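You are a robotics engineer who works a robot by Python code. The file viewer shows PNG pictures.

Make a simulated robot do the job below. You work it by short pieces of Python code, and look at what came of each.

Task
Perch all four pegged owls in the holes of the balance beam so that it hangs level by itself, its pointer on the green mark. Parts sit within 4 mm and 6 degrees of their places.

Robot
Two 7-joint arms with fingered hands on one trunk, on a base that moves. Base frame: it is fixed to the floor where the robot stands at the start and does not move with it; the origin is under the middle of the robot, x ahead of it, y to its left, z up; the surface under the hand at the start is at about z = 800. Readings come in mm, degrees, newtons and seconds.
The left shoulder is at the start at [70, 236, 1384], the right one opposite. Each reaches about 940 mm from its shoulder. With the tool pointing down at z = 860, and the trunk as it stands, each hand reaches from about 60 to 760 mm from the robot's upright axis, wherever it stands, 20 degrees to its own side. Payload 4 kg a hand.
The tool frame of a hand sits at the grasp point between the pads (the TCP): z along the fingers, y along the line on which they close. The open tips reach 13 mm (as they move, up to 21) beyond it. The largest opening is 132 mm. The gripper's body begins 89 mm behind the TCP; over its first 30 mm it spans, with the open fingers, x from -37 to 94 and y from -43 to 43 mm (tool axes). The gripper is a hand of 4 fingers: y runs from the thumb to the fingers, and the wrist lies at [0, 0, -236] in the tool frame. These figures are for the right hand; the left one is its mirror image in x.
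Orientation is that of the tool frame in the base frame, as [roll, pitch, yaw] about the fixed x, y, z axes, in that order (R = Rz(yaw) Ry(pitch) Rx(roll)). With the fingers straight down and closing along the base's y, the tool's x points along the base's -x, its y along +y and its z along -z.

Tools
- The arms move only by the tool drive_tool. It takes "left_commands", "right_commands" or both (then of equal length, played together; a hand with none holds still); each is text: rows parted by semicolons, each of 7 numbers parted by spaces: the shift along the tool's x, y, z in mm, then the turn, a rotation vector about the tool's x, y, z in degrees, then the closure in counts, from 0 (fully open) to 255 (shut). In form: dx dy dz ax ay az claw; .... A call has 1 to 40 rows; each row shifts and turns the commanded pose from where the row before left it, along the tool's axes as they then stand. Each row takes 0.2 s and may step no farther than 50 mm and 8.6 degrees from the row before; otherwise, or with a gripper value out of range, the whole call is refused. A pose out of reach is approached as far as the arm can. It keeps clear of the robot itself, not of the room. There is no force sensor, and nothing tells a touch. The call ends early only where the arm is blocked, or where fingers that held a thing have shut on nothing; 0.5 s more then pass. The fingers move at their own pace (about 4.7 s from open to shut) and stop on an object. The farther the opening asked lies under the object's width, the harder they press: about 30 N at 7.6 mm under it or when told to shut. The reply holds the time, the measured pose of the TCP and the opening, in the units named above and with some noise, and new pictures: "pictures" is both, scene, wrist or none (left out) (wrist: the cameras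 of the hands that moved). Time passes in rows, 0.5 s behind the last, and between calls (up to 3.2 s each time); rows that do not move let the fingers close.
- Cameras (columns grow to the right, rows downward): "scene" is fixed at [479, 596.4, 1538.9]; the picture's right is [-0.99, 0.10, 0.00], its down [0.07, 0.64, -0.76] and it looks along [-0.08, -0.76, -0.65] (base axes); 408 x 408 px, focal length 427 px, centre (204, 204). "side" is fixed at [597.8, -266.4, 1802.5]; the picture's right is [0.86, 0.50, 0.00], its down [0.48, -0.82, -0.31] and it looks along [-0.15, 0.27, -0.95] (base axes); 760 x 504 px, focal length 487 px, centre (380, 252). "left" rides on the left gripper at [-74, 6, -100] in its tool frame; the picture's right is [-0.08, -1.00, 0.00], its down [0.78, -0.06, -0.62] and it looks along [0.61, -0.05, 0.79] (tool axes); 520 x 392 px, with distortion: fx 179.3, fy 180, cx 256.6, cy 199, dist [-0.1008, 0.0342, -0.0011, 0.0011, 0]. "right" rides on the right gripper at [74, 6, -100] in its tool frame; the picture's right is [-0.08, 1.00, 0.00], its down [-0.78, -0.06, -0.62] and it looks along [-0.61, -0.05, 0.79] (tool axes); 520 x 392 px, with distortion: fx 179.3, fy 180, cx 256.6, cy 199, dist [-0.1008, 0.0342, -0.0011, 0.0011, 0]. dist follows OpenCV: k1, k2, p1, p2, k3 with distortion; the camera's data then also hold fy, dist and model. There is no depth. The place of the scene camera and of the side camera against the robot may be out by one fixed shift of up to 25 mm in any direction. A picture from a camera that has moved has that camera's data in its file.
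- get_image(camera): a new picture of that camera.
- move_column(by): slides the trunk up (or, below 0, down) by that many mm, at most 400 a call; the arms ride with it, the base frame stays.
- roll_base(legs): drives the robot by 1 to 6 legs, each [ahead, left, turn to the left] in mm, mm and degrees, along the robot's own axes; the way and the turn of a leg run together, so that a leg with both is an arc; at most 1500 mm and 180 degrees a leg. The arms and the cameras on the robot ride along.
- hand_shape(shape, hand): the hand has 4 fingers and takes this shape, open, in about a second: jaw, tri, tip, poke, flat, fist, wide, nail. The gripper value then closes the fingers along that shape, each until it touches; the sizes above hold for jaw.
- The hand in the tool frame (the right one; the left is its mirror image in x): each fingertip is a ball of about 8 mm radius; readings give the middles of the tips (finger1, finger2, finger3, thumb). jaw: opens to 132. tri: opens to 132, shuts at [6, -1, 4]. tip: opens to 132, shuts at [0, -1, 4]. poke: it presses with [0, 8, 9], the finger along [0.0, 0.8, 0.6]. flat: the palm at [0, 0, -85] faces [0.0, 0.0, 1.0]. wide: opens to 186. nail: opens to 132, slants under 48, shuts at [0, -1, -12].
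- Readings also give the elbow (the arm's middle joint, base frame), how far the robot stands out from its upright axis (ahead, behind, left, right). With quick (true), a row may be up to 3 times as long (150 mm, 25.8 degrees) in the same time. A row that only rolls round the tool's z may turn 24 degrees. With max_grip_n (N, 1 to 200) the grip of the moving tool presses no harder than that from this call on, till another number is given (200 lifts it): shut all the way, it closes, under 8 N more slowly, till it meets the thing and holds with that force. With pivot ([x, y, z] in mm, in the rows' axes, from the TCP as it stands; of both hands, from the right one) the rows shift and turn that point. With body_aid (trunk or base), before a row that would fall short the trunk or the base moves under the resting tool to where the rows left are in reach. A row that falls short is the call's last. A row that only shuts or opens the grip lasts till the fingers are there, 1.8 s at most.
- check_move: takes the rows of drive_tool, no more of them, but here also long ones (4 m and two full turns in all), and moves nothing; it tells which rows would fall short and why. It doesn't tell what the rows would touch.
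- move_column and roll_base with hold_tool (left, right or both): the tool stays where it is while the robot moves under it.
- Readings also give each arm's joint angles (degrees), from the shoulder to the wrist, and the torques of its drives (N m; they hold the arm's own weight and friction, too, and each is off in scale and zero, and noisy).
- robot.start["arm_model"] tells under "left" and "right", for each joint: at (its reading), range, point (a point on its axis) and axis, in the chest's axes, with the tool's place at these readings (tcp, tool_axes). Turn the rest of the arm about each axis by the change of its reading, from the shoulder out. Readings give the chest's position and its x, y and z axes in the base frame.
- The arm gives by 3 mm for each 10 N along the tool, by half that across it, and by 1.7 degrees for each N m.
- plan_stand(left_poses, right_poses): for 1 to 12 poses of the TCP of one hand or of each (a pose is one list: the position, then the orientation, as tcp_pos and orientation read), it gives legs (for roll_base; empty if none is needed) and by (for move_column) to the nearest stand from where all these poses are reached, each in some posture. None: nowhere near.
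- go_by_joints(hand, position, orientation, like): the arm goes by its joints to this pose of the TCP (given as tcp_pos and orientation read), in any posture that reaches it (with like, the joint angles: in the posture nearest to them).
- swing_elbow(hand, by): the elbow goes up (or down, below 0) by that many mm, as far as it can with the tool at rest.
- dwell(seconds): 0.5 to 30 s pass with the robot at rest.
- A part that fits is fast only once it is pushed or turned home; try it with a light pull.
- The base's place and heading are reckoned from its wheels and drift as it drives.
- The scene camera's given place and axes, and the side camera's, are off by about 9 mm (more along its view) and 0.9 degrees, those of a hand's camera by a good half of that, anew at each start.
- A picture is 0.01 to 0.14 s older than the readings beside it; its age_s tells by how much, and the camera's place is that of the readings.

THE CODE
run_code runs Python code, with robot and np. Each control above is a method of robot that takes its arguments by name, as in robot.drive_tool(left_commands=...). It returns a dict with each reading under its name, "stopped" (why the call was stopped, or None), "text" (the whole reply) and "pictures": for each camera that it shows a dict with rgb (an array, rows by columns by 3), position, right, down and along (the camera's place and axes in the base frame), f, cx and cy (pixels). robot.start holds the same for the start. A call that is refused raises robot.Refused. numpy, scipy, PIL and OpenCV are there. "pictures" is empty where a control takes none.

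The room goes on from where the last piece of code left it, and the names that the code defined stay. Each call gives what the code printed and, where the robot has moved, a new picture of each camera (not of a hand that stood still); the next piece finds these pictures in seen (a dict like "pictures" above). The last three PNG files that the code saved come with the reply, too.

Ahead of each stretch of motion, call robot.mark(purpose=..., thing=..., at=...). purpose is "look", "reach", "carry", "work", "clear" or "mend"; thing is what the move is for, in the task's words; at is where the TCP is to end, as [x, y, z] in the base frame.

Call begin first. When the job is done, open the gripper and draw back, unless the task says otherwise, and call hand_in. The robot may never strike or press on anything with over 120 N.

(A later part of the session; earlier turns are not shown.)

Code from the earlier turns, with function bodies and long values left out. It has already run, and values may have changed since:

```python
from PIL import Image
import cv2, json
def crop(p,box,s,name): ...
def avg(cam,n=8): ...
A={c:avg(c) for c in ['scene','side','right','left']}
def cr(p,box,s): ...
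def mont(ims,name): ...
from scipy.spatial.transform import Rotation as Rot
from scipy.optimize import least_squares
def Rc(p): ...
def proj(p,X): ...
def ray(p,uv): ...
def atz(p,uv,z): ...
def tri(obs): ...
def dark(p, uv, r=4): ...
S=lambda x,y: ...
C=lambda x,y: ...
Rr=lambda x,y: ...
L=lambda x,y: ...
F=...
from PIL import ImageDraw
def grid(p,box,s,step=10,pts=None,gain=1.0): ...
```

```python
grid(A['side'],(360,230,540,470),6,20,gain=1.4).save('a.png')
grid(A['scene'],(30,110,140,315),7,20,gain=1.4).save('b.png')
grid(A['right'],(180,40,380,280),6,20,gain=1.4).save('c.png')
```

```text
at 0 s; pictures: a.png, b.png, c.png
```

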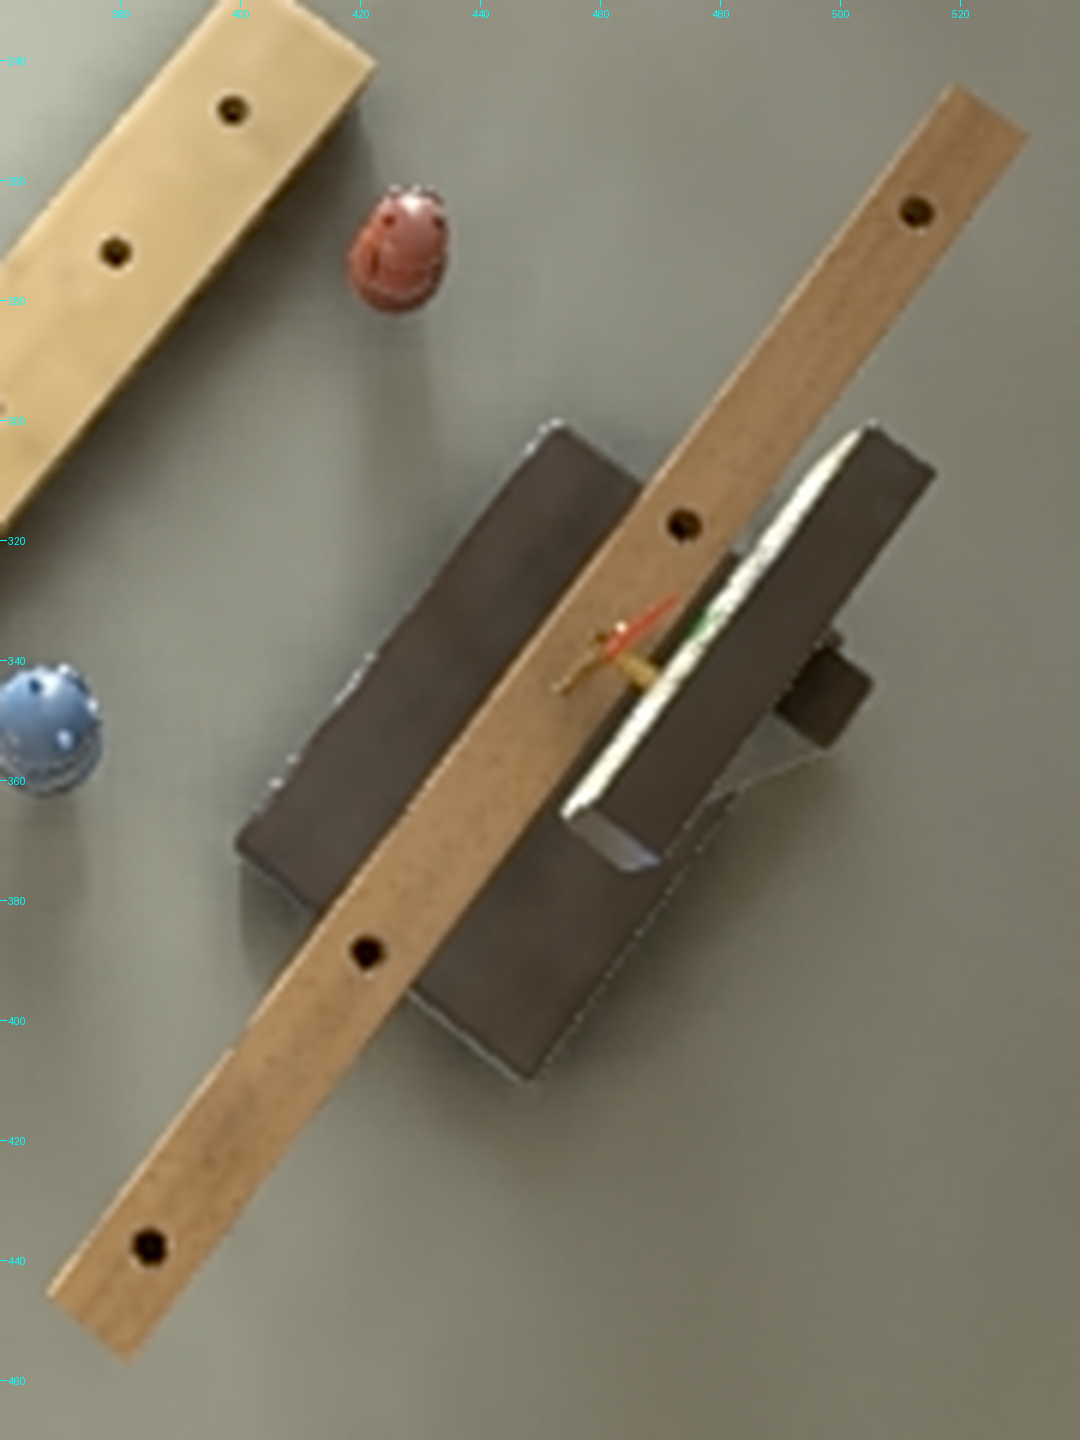

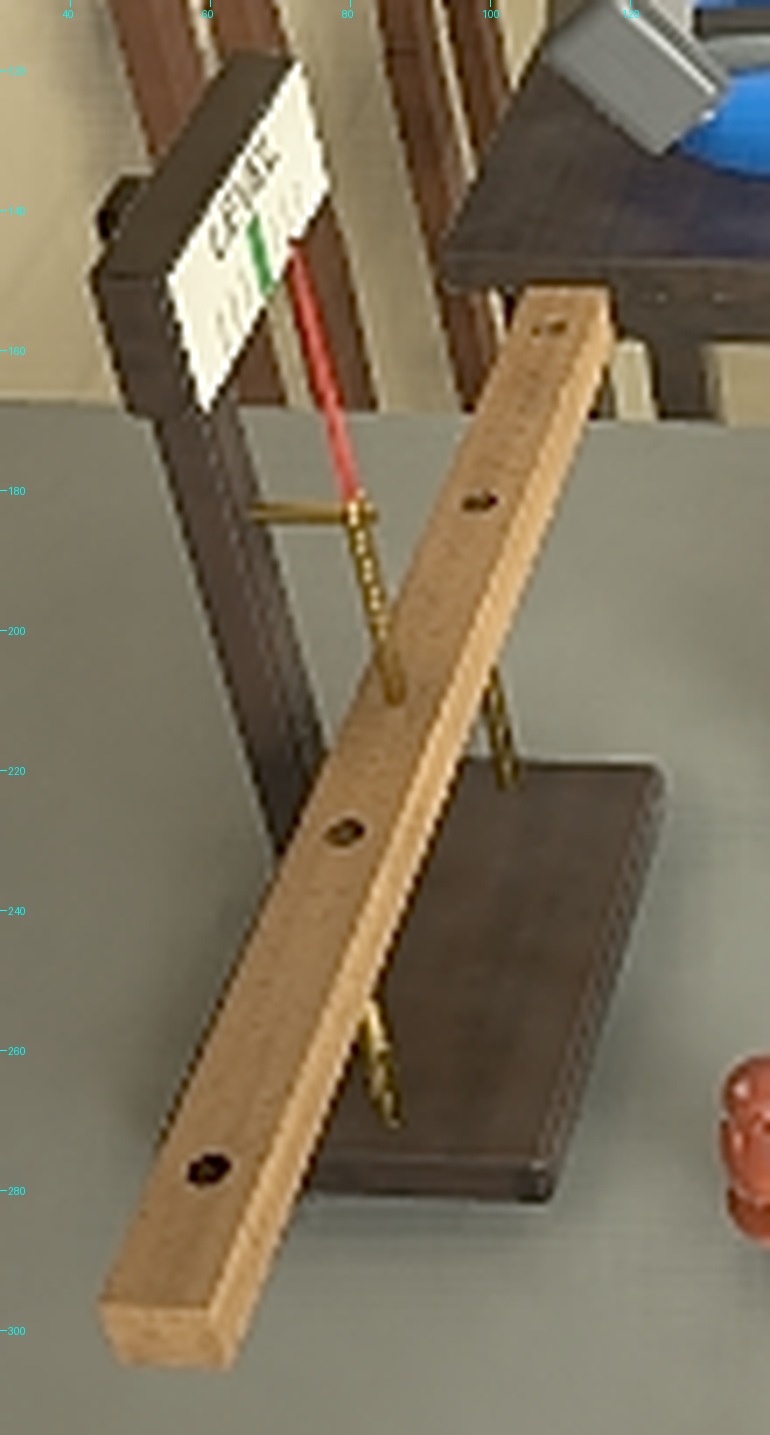

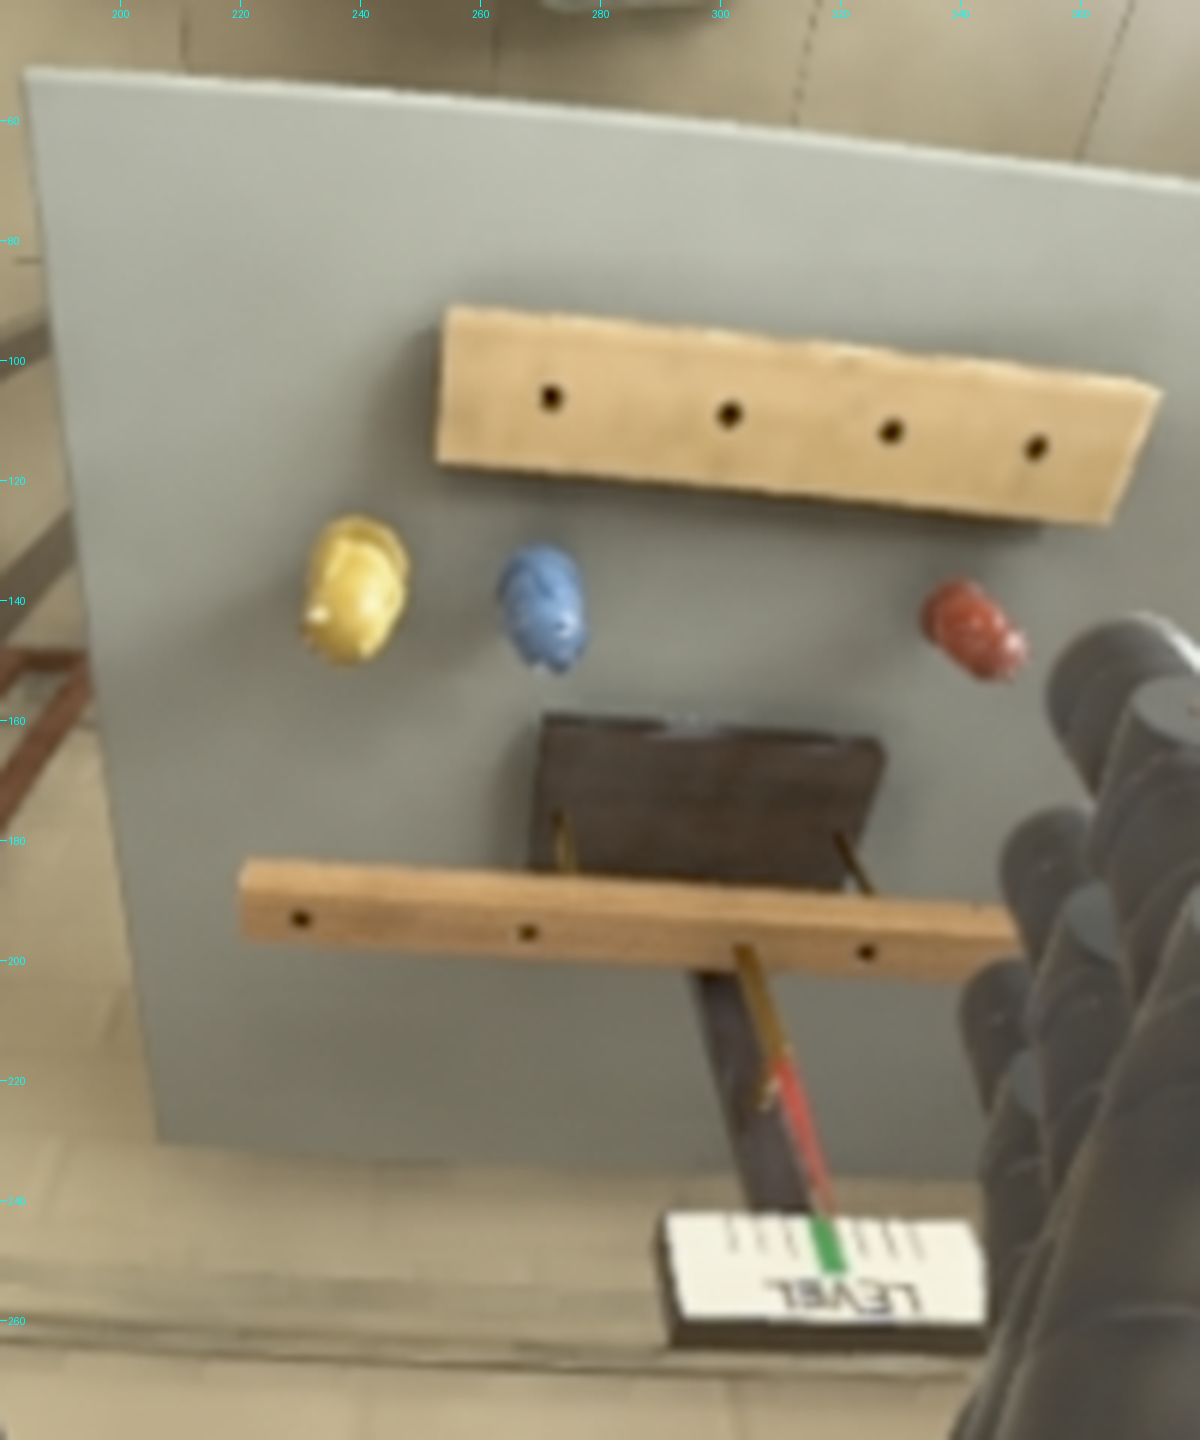

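```python
S6=lambda x,y:(360+x/6,230+y/6)
C7=lambda x,y:(30+x/7,110+y/7)
R6=lambda x,y:(180+x/6,40+y/6)
S5=lambda x,y:(400+x/5,y/5)
R8=lambda x,y:(380+x/8,60+y/8)
L3=lambda x,y:(x/3,y/3)
V={c:dict(A[c],cam=c) for c in A}
OBS=[] # (feature, view, uv, sigma)
for k in F:
    for c in F[k]: OBS.append((k,c,F[k][c],0.25))
G={
'bLn':{'side':S6(956,84),'scene':C7(208,1308)},
'bLf':{'side':S6(1029,135),'scene':C7(100,1303)},
'bRn':{'side':S6(47,1293),'scene':C7(607,288)},
'bRf':{'side':S6(129,1363),'scene':C7(528,286),'right':R6(241,938)},
'rod':{'side':S6(561,689),'scene':C7(396,700),'right':R6(742,948)},
'piv':{'side':S6(607,655),'scene':C7(353,513)},
'ptip':{'side':S6(678,600),'scene':C7(295,243)},
'sFL':{'side':S6(869,425),'scene':C7(168,278)},
'sBL':{'side':S6(936,473),'scene':C7(90,275)},
'sFR':{'side':S6(592,808),'scene':C7(300,60),'right':R6(683,1320)},
'sBR':{'side':S6(661,858),'scene':C7(235,52)},
'sFRb':{'side':S6(562,815),'scene':C7(330,187),'right':R6(665,1213)},
'sFLb':{'scene':C7(205,413),'right':R6(968,1222)},
'tc':{'side':(226.5,382.5),'right':R6(25,67),'left':L3(1288,493)},
'tf':{'scene':C(10,270),'right':R6(160,1142)},
'kLn':{'side':S(448,339),'right':R6(1163,389),'left':L(387,395),'scene':C(686,808)},
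'kLf':{'side':S(530,402),'right':R6(1110,524),'left':L(434,256),'scene':C(567,804)},
'kRn':{'side':S(73,790),'right':R6(447,306),'left':L(940,560)},
'kRf':{'side':S(158,860),'right':R6(437,461),'left':L(1021,442)},
'y1':{'side':S5(503,575),'right':R8(964,488),'left':L3(409,161)},
'y2':{'side':S5(741,735),'right':R8(612,849)},
'rd1':{'side':S5(429,670),'right':R8(768,486),'left':L3(501,181)},
'stopR':{'scene':C7(509,785),'right':R6(560,818)},
'stopL':{'scene':C7(392,1122),'right':R6(838,833)},
}
for k in G:
    for c in G[k]: OBS.append((k,c,G[k][c],0.6))
def Rm(o): return Rot.from_euler('xyz',o,degrees=True).as_matrix()
st=robot.start
def tipw(r,h,i): return np.array(r[h+'_tcp_pos'])+Rm(r[h+'_orientation'])@np.array(r[h+'_fingertips'][i])
for h in('left','right'):
    for i in range(4):
        print(h,i,tipw(st,h,i).round(1),proj(A['scene'],tipw(st,h,i)).round(1),proj(A['side'],tipw(st,h,i)).round(1),proj(A[h],tipw(st,h,i)).round(1))
CAMS=['scene','side','right','left']
def corr(p,d):
    q=dict(p);R0=Rc(p);R=R0@Rot.from_rotvec(np.radians(d[3:])).as_matrix()
    q['position']=np.array(p['position'])+R0@d[:3];q['right'],q['down'],q['along']=R.T;return q
KNOWN={}
LEVEL=[['r1','r2','r3','r4','kLn','kLf','kRn','kRf'],['b1','b2','b3','b4','bLn','bLf','bRn','bRf','rod'],['tc','tf'],['y1','y2','rd1'],['sFL','sBL','sFR','sBR'],['stopL','stopR']]
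CAL={c:np.zeros(6) for c in CAMS}
def BA(verbose=True):
    global CAL,PT,VC
    names=sorted({o[0] for o in OBS}); 
    hv=[v for v in V if V[v]['cam'] in('left','right') and any(o[1]==v for o in OBS)]
    X0=[]
    for n in names:
        ob=[(corr(V[o[1]],CAL[V[o[1]]['cam']]),o[2]) for o in OBS if o[0]==n]
        X0.append(KNOWN[n][0] if n in KNOWN else tri(ob)[0])
    x0=np.r_[np.concatenate([CAL[c] for c in CAMS]),np.zeros(6*len(hv)),np.ravel(X0)]
    byv={v:[o for o in OBS if o[1]==v] for v in V}; byv={v:b for v,b in byv.items() if b}
    def un(x):
        cal={c:x[6*i:6*i+6] for i,c in enumerate(CAMS)}
        dv={v:x[24+6*i:30+6*i] for i,v in enumerate(hv)}
        return cal,dv,dict(zip(names,x[24+6*len(hv):].reshape(-1,3)))
    def res(x):
        cal,dv,pt=un(x);r=[]
        for v,ob in byv.items():
            q=corr(V[v],cal[V[v]['cam']]+dv.get(v,0))
            r.append(((proj(q,[pt[o[0]] for o in ob])-np.array([o[2] for o in ob]))/np.array([[o[3]] for o in ob])).ravel())
        for c in CAMS:
            s=np.array([12,12,14,.6,.6,.6]) if c in('scene','side') else np.array([3,3,3.5,.35,.35,.35])
            r.append(cal[c]/s)
        for v in hv: r.append(dv[v]/np.array([.4,.4,.4,.08,.08,.08]))
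        for g in LEVEL:
            z=np.array([pt[n][2] for n in g if n in pt]);r.append((z-z.mean())/0.5)
        for n in KNOWN:
            if n in pt: r.append((pt[n]-KNOWN[n][0])/KNOWN[n][1])
        r.append((pt['rod'][:2]-pt['ptip'][:2])/1.0)
        return np.concatenate(r)
    s=least_squares(res,x0,loss='soft_l1',f_scale=2.0)
    CAL,dv,PT=un(s.x)
    VC={v:corr(V[v],CAL[V[v]['cam']]+dv.get(v,0)) for v in V}
    sd=np.sqrt(np.diag(np.linalg.inv(s.jac.T@s.jac)));_c,_d,SP=un(sd)
    if verbose:
        print('cost',s.cost,len(s.fun)-len(x0))
        for c in CAMS: print(c,CAL[c].round(2),_c[c].round(2))
        for n in names: print(n,PT[n].round(1),SP[n].round(1),[ (o[1],float(np.linalg.norm(proj(VC[o[1]],PT[n])[0]-o[2]).round(1))) for o in OBS if o[0]==n])
np.set_printoptions(suppress=True,linewidth=160)
BA()
mont([grid(A['scene'],(165,215,240,260),10,10,pts=proj(VC['scene'],[tipw(st,'left',i) for i in range(4)]))],'a.png')
mont([grid(A['side'],(395,105,435,140),10,10,pts=proj(VC['side'],[tipw(st,'left',i) for i in range(4)])),grid(A['side'],(225,335,265,370),10,10,pts=proj(VC['side'],[tipw(st,'right',i) for i in range(4)])),grid(A['side'],(290,230,345,275),10,10,pts=proj(VC['side'],[tipw(st,'right',i) for i in range(4)]))],'b.png')
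```

```text
left 0 [ 472.7  256.3 1170.3] [[179.8 256.6]] [[479.1  63.1]] [[144.2 152.5]]
left 1 [ 450.1  256.2 1170.3] [[199.1 255. ]] [[466.2  57.1]] [[153.6 182.5]]
left 2 [ 425.7  256.2 1170.6] [[219.8 253.2]] [[452.4  50.5]] [[161.7 208.7]]
left 3 [ 449.4  106.  1171.7] [[189.8 177.3]] [[419.8 128.7]] [[359.  197.5]]
right 0 [ 416.4 -132.  1200.9] [[197.6  85.1]] [[311.7 242.8]] [[369.  152.8]]
right 1 [ 439.7 -132.4 1201.7] [[184.8  85.2]] [[326.6 251.4]] [[359.7 183.5]]
right 2 [ 462.1 -132.5 1201.1] [[172.5  86.1]] [[341.3 259.9]] [[351.7 206.6]]
right 3 [ 440.1 -281.9 1201.3] [[179.7  54.3]] [[261.6 352.6]] [[159.5 196.5]]
cost 25.60243481539762 106
scene [-5.89 22.17  3.8   0.13 -0.38 -0.6 ] [4.67 4.32 6.52 0.17 0.26 0.25]
side [ 6.43 -3.98 11.59 -0.38  0.61 -0.05] [4.32 4.17 6.   0.24 0.23 0.22]
right [-0.78 -0.37 -1.4  -0.05  0.18 -0.13] [2.82 2.54 2.68 0.25 0.21 0.21]
left [ 0.35  0.13 -1.11  0.1  -0.33  0.15] [2.72 2.59 2.72 0.3  0.23 0.23]
b1 [696.4  87.3 924.4] [3.7 2.8 4.8] [('side', 0.0), ('scene', 0.0)]
b2 [677.8 -36.5 924.4] [3.6 2.6 4.8] [('side', 0.0), ('scene', 0.0), ('right', 0.1)]
b3 [ 654.9 -192.   924.3] [3.5 3.1 4.8] [('side', 0.1), ('scene', 0.1), ('right', 0.1)]
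b4 [ 639.9 -292.   924.4] [3.5 3.8 4.8] [('side', 0.2), ('scene', 0.2), ('right', 0.0)]
bLf [715.9 127.8 924.4] [3.9 3.1 4.8] [('side', 0.1), ('scene', 0.1)]
bLn [689.2 131.6 924.4] [3.7 3.1 4.8] [('side', 0.1), ('scene', 0.1)]
bRf [ 649.7 -320.8  924.3] [3.7 4.1 4.8] [('side', 0.1), ('scene', 0.3), ('right', 0.6)]
bRn [ 621.4 -316.6  924.4] [3.6 4.1 4.8] [('side', 0.1), ('scene', 0.2)]
kLf [519.9  81.1 825. ] [3.  2.8 5.5] [('side', 0.4), ('right', 0.2), ('left', 0.8), ('scene', 0.5)]
kLn [463.8  89.5 825. ] [3.  2.8 5.5] [('side', 0.5), ('right', 0.2), ('left', 1.3), ('scene', 1.4)]
kRf [ 475.7 -218.8  824.9] [3.  3.4 5.5] [('side', 0.2), ('right', 0.1), ('left', 0.3)]
kRn [ 419.6 -211.   824.9] [3.1 3.4 5.5] [('side', 0.8), ('right', 1.3), ('left', 0.2)]
piv [670.  -96.2 994.4] [3.6 2.8 4.4] [('side', 0.4), ('scene', 0.5)]
ptip [ 669.9  -95.  1086.5] [3.6 2.7 3.8] [('side', 0.4), ('scene', 0.2)]
r1 [485.4  39.6 824.9] [2.9 2.5 5.5] [('side', 0.2), ('scene', 0.2), ('right', 0.0), ('left', 0.2)]
r2 [475.7 -25.3 825. ] [2.9 2.5 5.5] [('side', 0.1), ('scene', 0.1), ('right', 0.1), ('left', 0.1)]
r3 [465.2 -94.9 825. ] [2.9 2.7 5.5] [('side', 0.1), ('right', 0.2), ('left', 0.1)]
r4 [ 454.1 -169.7  824.9] [2.9 3.  5.5] [('side', 0.1), ('right', 0.1), ('left', 0.2)]
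rd1 [520.7 375.7 826.8] [3.3 5.2 7. ] [('side', 0.4), ('right', 0.4), ('left', 0.2)]
rod [669.8 -95.8 924.3] [3.6 2.8 4.8] [('side', 1.5), ('scene', 0.6), ('right', 0.3)]
sBL [ 707.1  -42.7 1111.6] [3.8 2.7 3.5] [('side', 0.1), ('scene', 0.2)]
sBR [ 690.3 -154.6 1111.5] [3.8 3.  3.5] [('side', 0.3), ('scene', 0.4)]
sFL [ 688.1  -40.3 1111.5] [3.7 2.7 3.5] [('side', 0.1), ('scene', 0.1)]
sFLb [ 687.6  -40.7 1069.9] [3.7 2.8 3.8] [('scene', 0.2), ('right', 0.2)]
sFR [ 672.  -152.1 1111.4] [3.6 2.9 3.5] [('side', 0.2), ('scene', 0.7), ('right', 0.4)]
sFRb [ 671.  -151.4 1069.6] [3.6 2.9 3.8] [('side', 0.1), ('scene', 0.0), ('right', 0.2)]
stopL [680.9 -19.7 818.7] [3.8 3.  5.9] [('scene', 0.1), ('right', 0.3)]
stopR [ 659.5 -170.1  818.7] [3.8 3.5 5.9] [('scene', 0.1), ('right', 0.2)]
tc [ 324.3 -365.6  795.8] [3.7 4.7 6.7] [('side', 0.3), ('right', 0.3), ('left', 0.6)]
tf [ 918.6 -454.3  795.7] [6.6 6.6 6.7] [('scene', 0.2), ('right', 0.3)]
y1 [528.8 436.1 826.8] [3.4 5.9 7. ] [('side', 0.3), ('right', 0.3), ('left', 0.2)]
y2 [657.  416.9 826.8] [4.1 5.7 7. ] [('side', 0.2), ('right', 0.2)]
at 0 s; pictures: a.png, b.png
```

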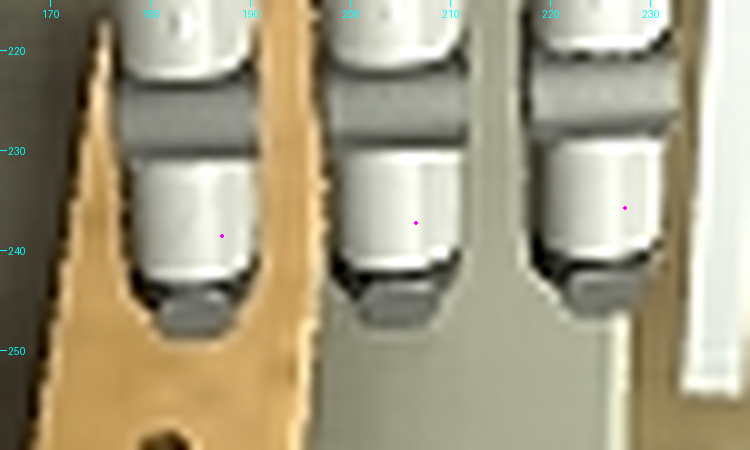

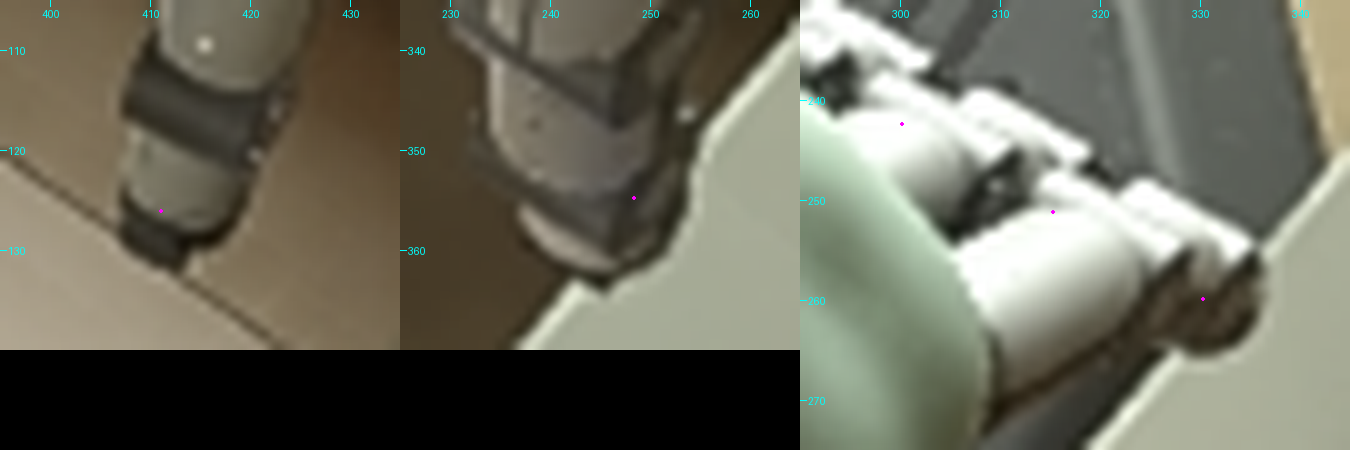

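```python
for i,uv in enumerate([(184.3,241.7),(204.5,240.4),(224.9,239.2)]):
    KNOWN['lt%d'%i]=(tipw(st,'left',i),0.7); OBS.append(('lt%d'%i,'scene',uv,1.2))
KNOWN['lt3']=(tipw(st,'left',3),0.7); OBS.append(('lt3','side',(412.8,124.8),1.2))
BA(False)
print(CAL,[ (n,PT[n].round(1)) for n in ['b1','b2','b3','b4','rod','tc','r1','r4']])
OW={'w':tri([(VC['side'],S(541,130)),(VC['scene'],C(727,1035)),(VC['right'],Rr(960,148)),(VC['left'],L(112,408))]),
'r':tri([(VC['side'],S(547,530)),(VC['scene'],C(483,700)),(VC['right'],Rr(607,340)),(VC['left'],L(625,153))]),
'b':tri([(VC['side'],S(310,847)),(VC['scene'],C(532,440)),(VC['right'],Rr(322,323)),(VC['left'],L(1065,280))]),
'y':tri([(VC['side'],S(193,982)),(VC['scene'],C(558,350)),(VC['right'],Rr(197,313)),(VC['left'],L(1240,340))])}
print(OW)
def owlviews(k,views,name,half=55):
    ims=[]
    for c in views:
        p=VC[c];X=OW[k][0];uv=proj(p,X)[0];h=int(half*p['f']/((X-p['position'])@p['along']))+1
        u,v=int(uv[0]),int(uv[1]);ims.append(grid(p,(u-h,v-h,u+h,v+h),380/(2*h),10,gain=1.2))
    return ims
def mont2(rows,name):
    W=max(sum(i.width for i in r) for r in rows);H=sum(max(i.height for i in r) for r in rows)
    m=Image.new('RGB',(W,H));y=0
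    for r in rows:
        x=0
        for i in r: m.paste(i,(x,y));x+=i.width
        y+=max(i.height for i in r)
    m.save(name)
mont2([owlviews(k,CAMS,'') for k in 'wr'],'a.png');mont2([owlviews(k,CAMS,'',65) for k in 'by'],'b.png')
```

```text
{'scene': array([-1.92102178, 18.18542521,  8.06731533,  0.04184194, -0.54595443, -0.58613694]), 'side': array([ 4.02652853, -3.79251919, 14.69160033, -0.37345882,  0.61579889, -0.12769047]), 'right': array([-1.51779313, -0.73182447, -1.98350272, -0.03541884,  0.20780604, -0.19032118]), 'left': array([ 2.28847689,  1.22090319, -0.03388063,  0.0009872 , -0.23790068,  0.1405081 ])} [('b1', array([693.3,  85.1, 926.8])), ('b2', array([675. , -38. , 926.7])), ('b3', array([ 652.4, -192.6,  926.7])), ('b4', array([ 637.6, -292. ,  926.8])), ('rod', array([667. , -97. , 926.6])), ('tc', array([ 323.9, -365.5,  798.9])), ('r1', array([483.6,  37.6, 827.5])), ('r4', array([ 452.8, -170.6,  827.5]))]
{'w': (array([449.64116528, 213.56702888, 838.47801583]), [0.7, 0.6, 0.3, 0.8]), 'r': (array([559.04972367,  17.94173491, 840.80083847]), [0.4, 0.8, 0.4, 0.8]), 'b': (array([ 534.82402623, -178.29871828,  845.25299517]), [1.0, 0.3, 1.0, 0.9]), 'y': (array([ 519.15076652, -259.17185186,  850.64880886]), [1.5, 1.5, 0.8, 1.6])}
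at 0 s; pictures: a.png, b.png
```

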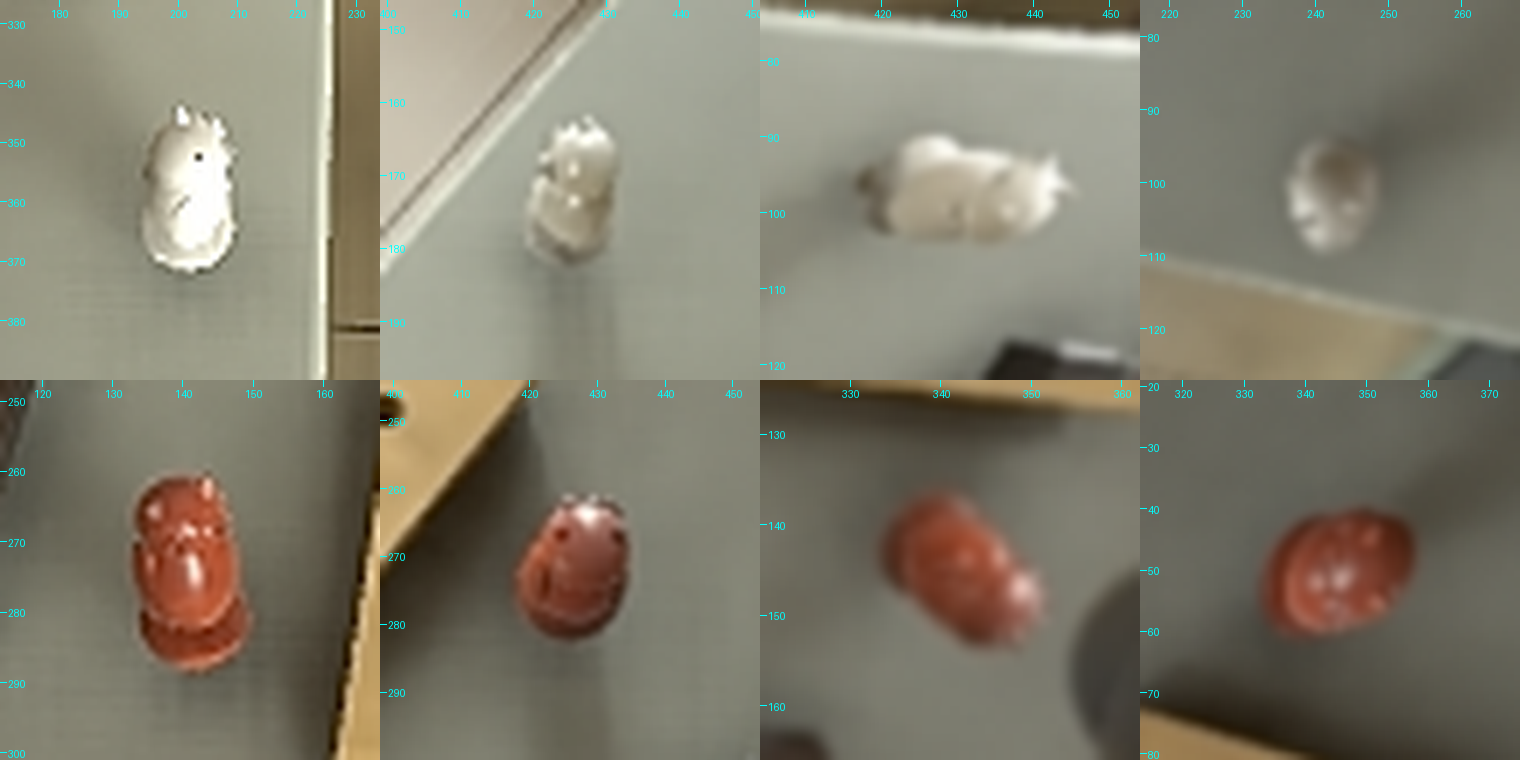

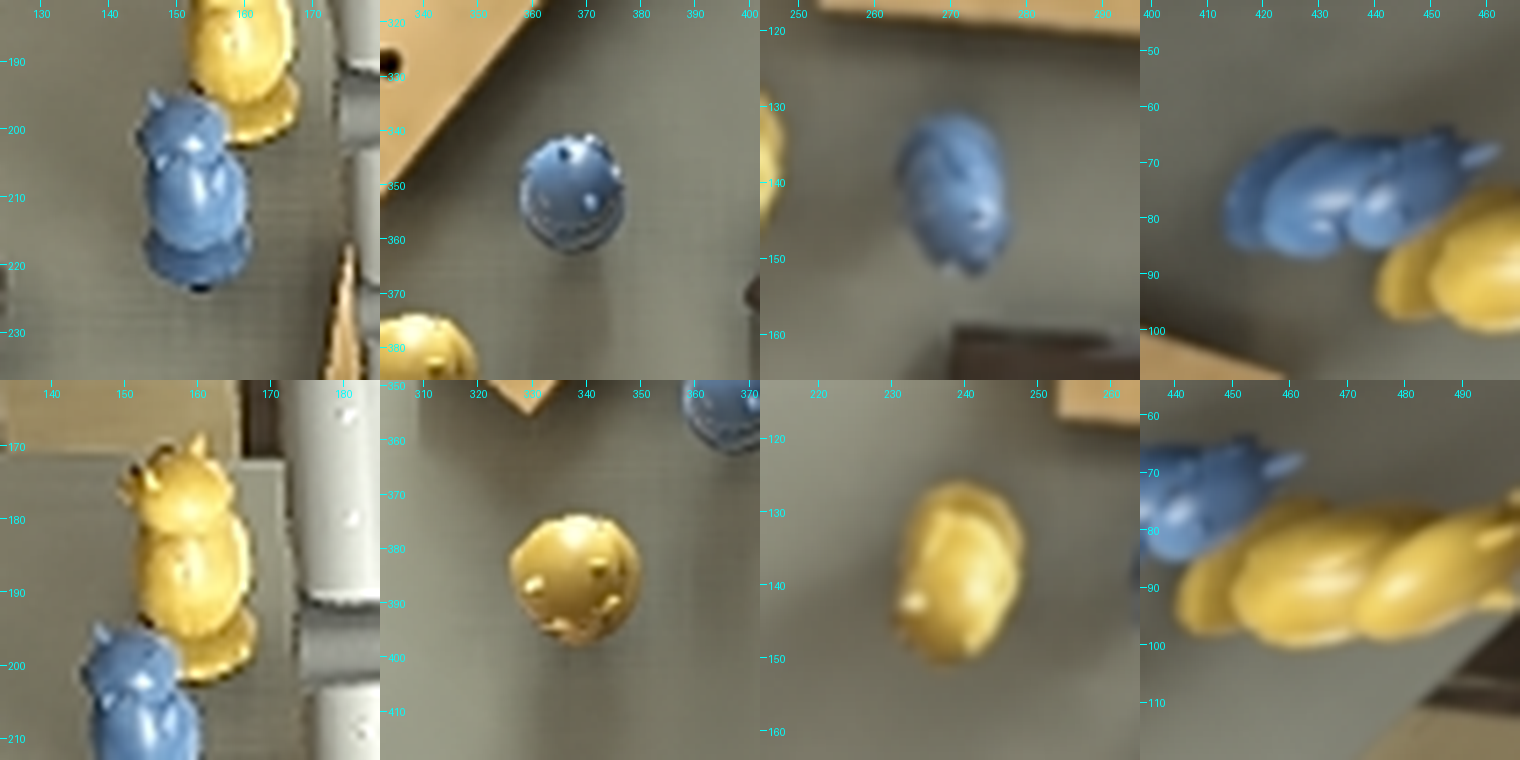

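```python
from scipy.ndimage import gaussian_filter, map_coordinates
def rays(p,uv):
    uv=np.asarray(uv,float).reshape(-1,2)
    if 'dist' in p:
        K=np.array([[p['f'],0,p['cx']],[0,p['fy'],p['cy']],[0,0,1]])
        xy=cv2.undistortPointsIter(uv[:,None,:],K,np.array(p['dist']),None,None,(3,50,1e-9))[:,0]
    else: xy=(uv-[p['cx'],p['cy']])/p['f']
    d=np.c_[xy,np.ones(len(xy))]@Rc(p).T
    return d/np.linalg.norm(d,axis=1)[:,None]
# landmarks picked in the last montages (tile origin, scale)
def tile(k,c,half):
    p=VC[c];X=OW[k][0];uv=proj(p,X)[0];h=int(half*p['f']/((X-p['position'])@p['along']))+1
    u,v=int(uv[0]),int(uv[1]);s=380/(2*h);ox=380*CAMS.index(c);oy=0 if k in 'wb' else 380
    return lambda x,y:(u-h+(x-ox)/s,v-h+(y-oy)/s)
T=lambda k,c:tile(k,c,55 if k in 'wr' else 65)
ears={'w':[{'scene':(180,105),'side':(590,118),'right':(1075,192)},{'scene':(217,118),'side':(552,126),'right':(1053,157)}],
'r':[{'scene':(207,475),'side':(562,533)},{'scene':(152,503),'side':(619,535)}],
'b':[{'scene':(152,91),'side':(591,201),'left':(1500,148)},{'scene':(161,158),'side':(564,152)}],
'y':[{'scene':(201,434),'side':(532,586),'left':(1520,601)},{'scene':(148,470),'side':(602,566),'left':(1520,527)}]}
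for k in ears:
    E=[]
    for e in ears[k]:
        X,r=tri([(VC[c],T(k,c)(*e[c])) for c in e]);E.append(X);print(k,X.round(1),r)
    print('   mid',np.mean(E,0).round(1),np.linalg.norm(E[0]-E[1]).round(1))
def circ(c,r,n=60,R=np.eye(3)):
    t=np.linspace(0,2*np.pi,n,endpoint=False);return np.array(c)+(np.c_[r*np.cos(t),r*np.sin(t),0*t])@R.T
def ellsil(p,c,r,n=60,R=np.eye(3)):
    r=np.array(r,float);o=((np.array(p['position'])-c)@R)/r;d=np.linalg.norm(o);e=o/d
    a=np.cross(e,[0.3,0.1,1]);a/=np.linalg.norm(a);b=np.cross(e,a);t=np.linspace(0,2*np.pi,n,endpoint=False)
    Q=e/d+np.sqrt(1-1/d**2)*(np.outer(np.cos(t),a)+np.outer(np.sin(t),b));return (Q*r)@R.T+c
def outline(p,xy,s,sh,z0):
    rd,td,rb,hb,zb,rh,hh,zh=sh;c=lambda z:np.array([xy[0],xy[1],z0+z])
    return [proj(p,np.r_[circ(c(0),rd*s),circ(c(td),rd*s)]),proj(p,ellsil(p,c(td+zb*s),[rb*s,rb*s,hb*s])),proj(p,ellsil(p,c(td+zh*s),[rh*s,rh*s,hh*s]))]
sh0=[1.05,3,1.0,1.3,1.25,0.85,0.8,2.75]
s0={'w':13.5,'r':16,'b':18.5,'y':21}
def showfit(k,xy,s,sh,z0,views=CAMS,half=60):
    ims=[]
    for c in views:
        p=VC[c];X=OW[k][0];uv=proj(p,X)[0];h=int(half*p['f']/((X-p['position'])@p['along']))+1
        u,v=int(uv[0]),int(uv[1]);ims.append(grid(p,(u-h,v-h,u+h,v+h),380/(2*h),10,gain=1.2,pts=np.concatenate(outline(p,xy,s,sh,z0))[::2]))
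    return ims
mont2([showfit(k,OW[k][0],s0[k],sh0,818) for k in 'wrby'],'a.png')
```

```text
w [448.8 212.8 881.6] [3.7, 2.9, 4.3]
w [439.3 210.8 871. ] [2.5, 2.6, 2.9]
   mid [444.1 211.8 876.3] 14.3
r [551.   15.1 879.9] [0.3, 0.3]
r [565.9  23.2 878.7] [0.2, 0.2]
   mid [558.4  19.1 879.3] 17.0
b [ 546.1 -181.2  891.7] [0.6, 0.8, 0.3]
b [ 536.4 -169.   873. ] [8.7, 8.7]
   mid [ 541.2 -175.1  882.3] 24.3
y [ 512.8 -268.9  901. ] [0.7, 0.6, 0.3]
y [ 530.1 -252.   899. ] [0.7, 0.5, 0.7]
   mid [ 521.4 -260.4  900. ] 24.2
at 0 s; pictures: a.png
```

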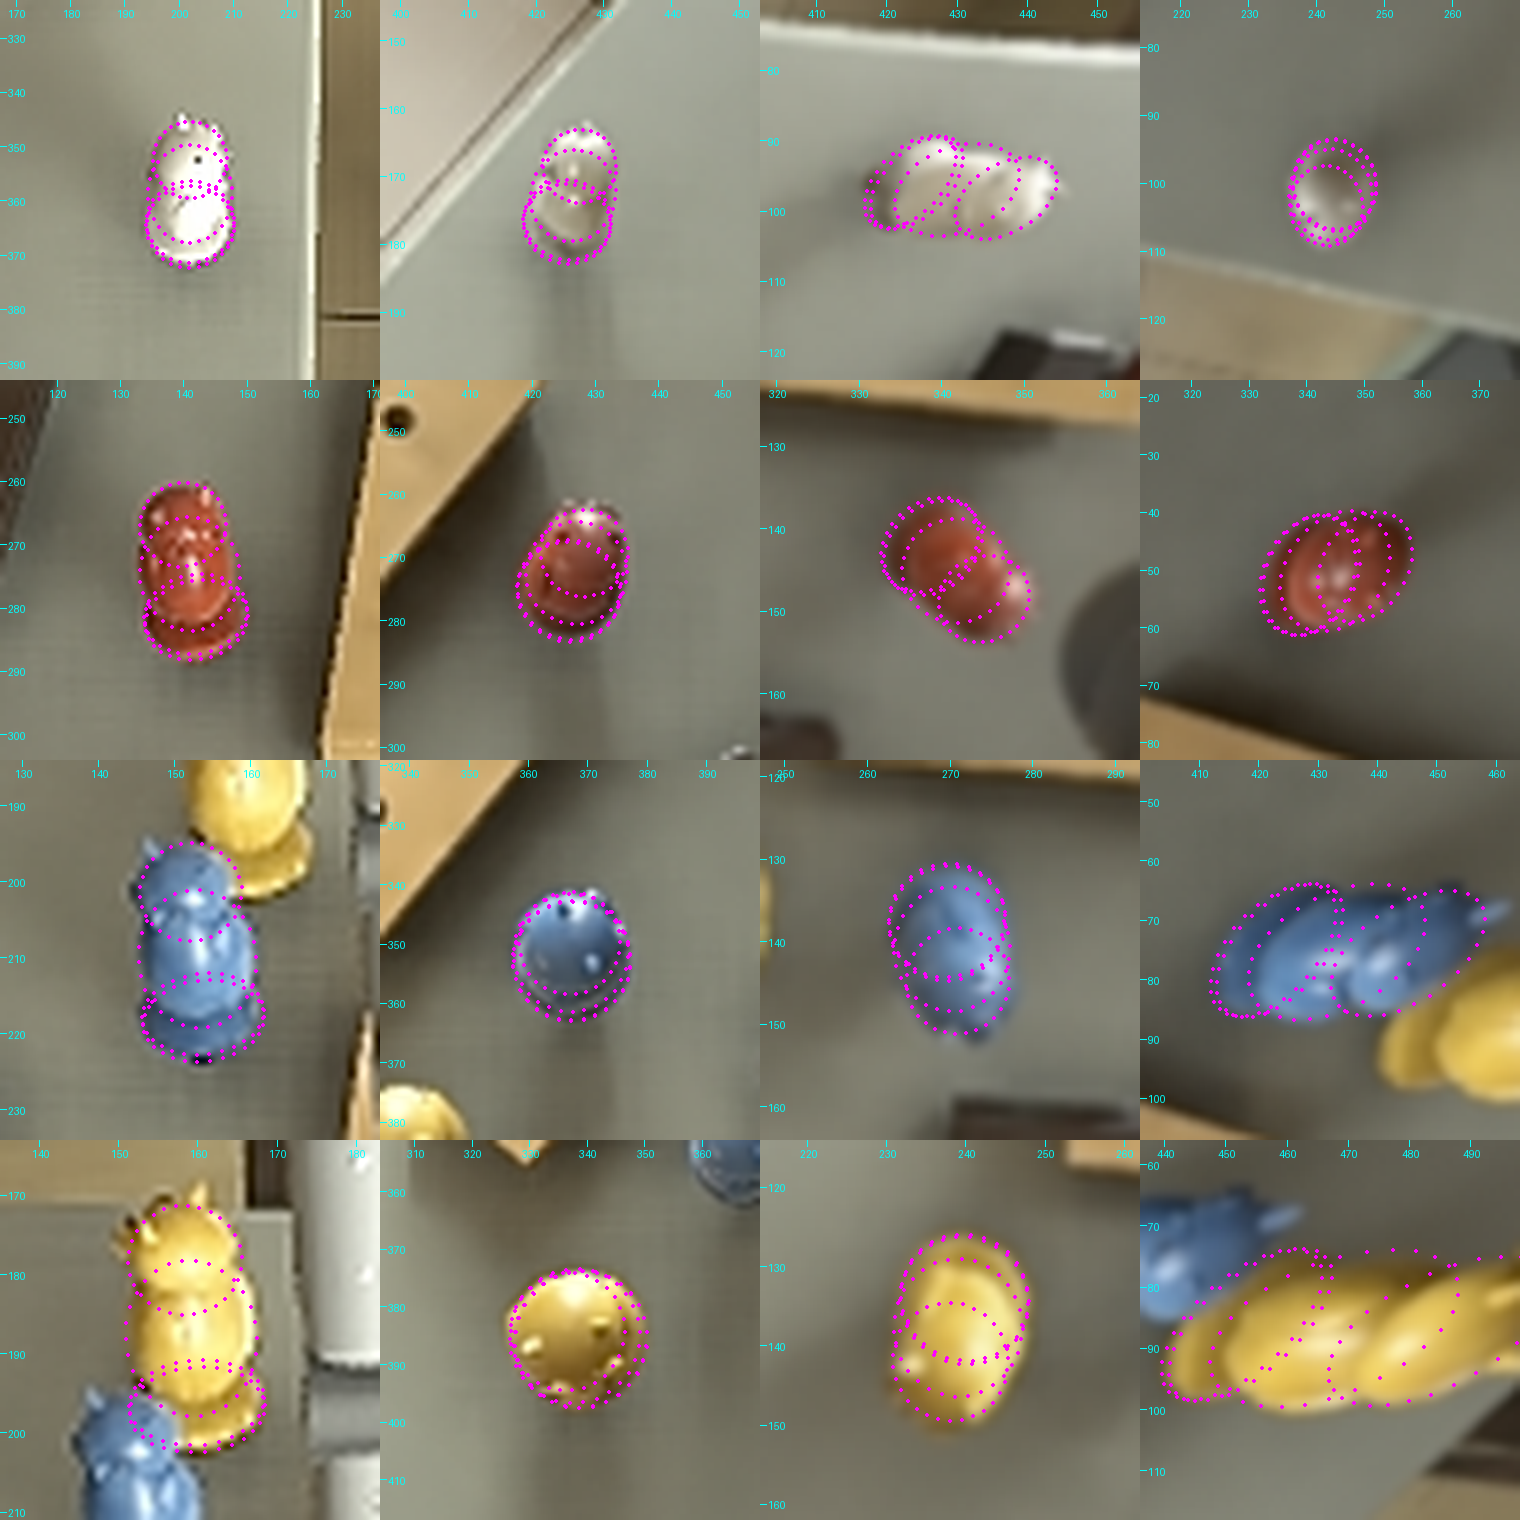

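```python
import itertools
def sd_ell(o,D,c,r,R=np.eye(3)):
    # approx signed distance (mm) of rays to an ellipsoid outline
    r=np.array(r,float);oo=((o-c)@R)/r;dd=(D@R)/r;dd=dd/np.linalg.norm(dd,axis=1)[:,None]
    q=oo-(dd@oo)[:,None]*dd;n=np.linalg.norm(q,axis=1)+1e-9
    return (n-1)/np.linalg.norm(q/n[:,None]/r,axis=1)
def owl_sd(o,D,xy,s,yaw,sh,z0):
    rd,td,rb,hb,zb,rh,hh,zh=sh;c=lambda z:np.array([xy[0],xy[1],z0+z]);Rz=Rot.from_euler('z',yaw,degrees=True).as_matrix()
    L_=[sd_ell(o,D,c(0),[rd*s,rd*s,.05]),sd_ell(o,D,c(td),[rd*s,rd*s,.05]),sd_ell(o,D,c(td+zb*s),[rb*s,rb*s,hb*s]),sd_ell(o,D,c(td+zh*s),[rh*s,rh*s,hh*s])]
    for sg in(1,-1):
        L_.append(sd_ell(o,D,c(td+(zh+.75)*s)+Rz@[0,sg*.52*s,0],[.13*s,.13*s,.3*s]))
    return np.min(L_,0)
def matte(k,c):
    p=VC[c];X=OW[k][0];uv=proj(p,X)[0];h=int(75*p['f']/((X-p['position'])@p['along']))+1
    u,v=int(uv[0]),int(uv[1]);H,W=p['rgb'].shape[:2]
    u0,u1,v0,v1=max(u-h,0),min(u+h,W),max(v-h,0),min(v+h,H)
    I=p['rgb'][v0:v1,u0:u1].astype(float);jj,ii=np.meshgrid(np.arange(u0,u1)+.5,np.arange(v0,v1)+.5)
    D=rays(p,np.c_[jj.ravel(),ii.ravel()]);return I,D
yaws={'w':-50,'r':120,'b':40,'y':-46}
MT={(k,c):matte(k,c) for k in 'wrby' for c in CAMS}
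blur={'scene':.45,'side':.55,'right':.9,'left':.9}
def alpha(k,c,xy,s,sh,z0):
    I,D=MT[k,c];p=VC[c];mm=((OW[k][0]-p['position'])@p['along'])/p['f']
    sd=owl_sd(p['position'],D,xy,s,yaws[k],sh,z0).reshape(I.shape[:2])/mm
    return gaussian_filter(np.clip(.5-sd,0,1),blur[c]),sd
par={k:np.r_[OW[k][0][:2],s0[k]*.96] for k in 'wrby'};sh=list(sh0);z0=818
for it in range(4):
    TG={}
    for (k,c),(I,D) in MT.items():
        a,sd=alpha(k,c,par[k][:2],par[k][2],sh,z0);p=VC[c];mm=((OW[k][0]-p['position'])@p['along'])/p['f']
        oth=np.min([owl_sd(p['position'],D,par[j][:2],par[j][2],yaws[j],sh,z0) for j in 'wrby' if j!=k],0).reshape(sd.shape)/mm
        m=1.0+blur[c]
        wi=((sd<-m)&(sd>-m-1.5)&(oth>1))*1.;wo=((sd>m+.5)&(sd<m+3)&(oth>2))*1.
        ex=lambda w:np.stack([gaussian_filter(I[...,i]*w,1.5)/(gaussian_filter(w,1.5)+1e-9) for i in range(3)],-1)
        Fg,Bg=ex(wi),ex(wo);dl=Fg-Bg;n2=(dl**2).sum(-1)+1e-6
        al=np.clip(((I-Bg)*dl).sum(-1)/n2,-.2,1.2);w=(abs(sd)<2.5)*(oth>2.5)*np.clip(np.sqrt(n2)/60,0,1)
        TG[k,c]=(al,w)
    def res(x):
        sh_=[x[12],3,1.0,x[13],x[14],x[15],x[16],x[17]];r=[]
        for i,k in enumerate('wrby'):
            for c in CAMS:
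                al,w=TG[k,c];r.append(((alpha(k,c,x[3*i:3*i+2],x[3*i+2],sh_,x[18])[0]-al)*w)[w>0])
        r.append((x[12:18]-[1.05,1.3,1.25,.85,.8,2.75])*2)
        return np.concatenate(r)
    x0=np.r_[np.concatenate([par[k] for k in 'wrby']),sh[0],sh[3:],z0]
    s=least_squares(res,x0,diff_step=None,loss='soft_l1',f_scale=.2,max_nfev=15);x=s.x
    par={k:x[3*i:3*i+3] for i,k in enumerate('wrby')};sh=[x[12],3,1.0,*x[13:18]];z0=x[18]
    print(x.round(2),s.cost)
u=(PT['b1']-PT['b4']);u/=np.linalg.norm(u);mid=np.mean([PT[n] for n in['bLn','bLf','bRn','bRf']],0)
arms=np.array([(PT[n]-mid)@u for n in['b1','b2','b3','b4']]);print(arms,[(PT[n]-mid)@u for n in ['rod','piv','ptip']],u)
def rank(m,n=6):
    o=sorted([(abs(sum(m[k]*a for k,a in zip(p,arms))),''.join(p),sum(m[k]*a for k,a in zip(p,arms))) for p in itertools.permutations('wrby')])
    return [(b,round(c/sum(m.values()),1)) for a,b,c in o[:n]]
for e in(3,2.7,2.4): print(e,{k:round((par[k][2]/par['y'][2])**e,3) for k in par},rank({k:par[k][2]**e for k in par}))
mont2([showfit(k,par[k][:2],par[k][2],sh,z0) for k in 'wrby'],'a.png')
```

```text
[ 449.83  213.85   12.21  559.07   18.11   14.86  534.79 -178.4    17.44  518.37 -258.49   19.25    1.08    1.17    1.41    0.86    0.59    3.02  819.65] 73.39166163808672
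[ 449.32  214.61   11.72  559.15   18.1    14.73  534.82 -178.36   17.4   518.02 -258.37   19.07    1.08    1.09    1.46    0.86    0.59    3.06  819.93] 72.49735049156395
[ 449.09  215.34   11.3   559.19   18.11   14.61  534.83 -178.28   17.33  517.7  -258.31   18.81    1.09    1.13    1.49    0.86    0.64    3.07  820.18] 76.95646716202454
[ 448.91  215.83   11.07  559.2    18.16   14.55  534.8  -178.21   17.29  517.4  -258.33   18.55    1.09    1.11    1.48    0.86    0.72    3.06  820.39] 79.12368173437052
[ 182.71100899   58.2138432   -97.99266572 -198.50716192] [np.float64(-1.3150895267574851), np.float64(-1.6688788813488857), np.float64(-0.6145046838629465)] [ 0.14617827  0.98925826 -0.00010042]
3 {'w': np.float64(0.213), 'r': np.float64(0.482), 'b': np.float64(0.809), 'y': np.float64(1.0)} [('rbyw', np.float64(-2.0)), ('ywrb', np.float64(-5.1)), ('ywbr', np.float64(8.0)), ('rybw', np.float64(9.9)), ('yrwb', np.float64(11.7)), ('bwyr', np.float64(-13.4))]
2.7 {'w': np.float64(0.248), 'r': np.float64(0.519), 'b': np.float64(0.827), 'y': np.float64(1.0)} [('rbyw', np.float64(-1.7)), ('ywbr', np.float64(5.1)), ('ywrb', np.float64(-6.9)), ('rybw', np.float64(8.7)), ('yrwb', np.float64(9.4)), ('bryw', np.float64(13.1))]
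2.4 {'w': np.float64(0.29), 'r': np.float64(0.558), 'b': np.float64(0.844), 'y': np.float64(1.0)} [('rbyw', np.float64(-1.7)), ('ywbr', np.float64(2.3)), ('yrwb', np.float64(7.1)), ('rybw', np.float64(7.4)), ('ywrb', np.float64(-8.4)), ('bryw', np.float64(11.6))]
at 0 s; pictures: a.png
```

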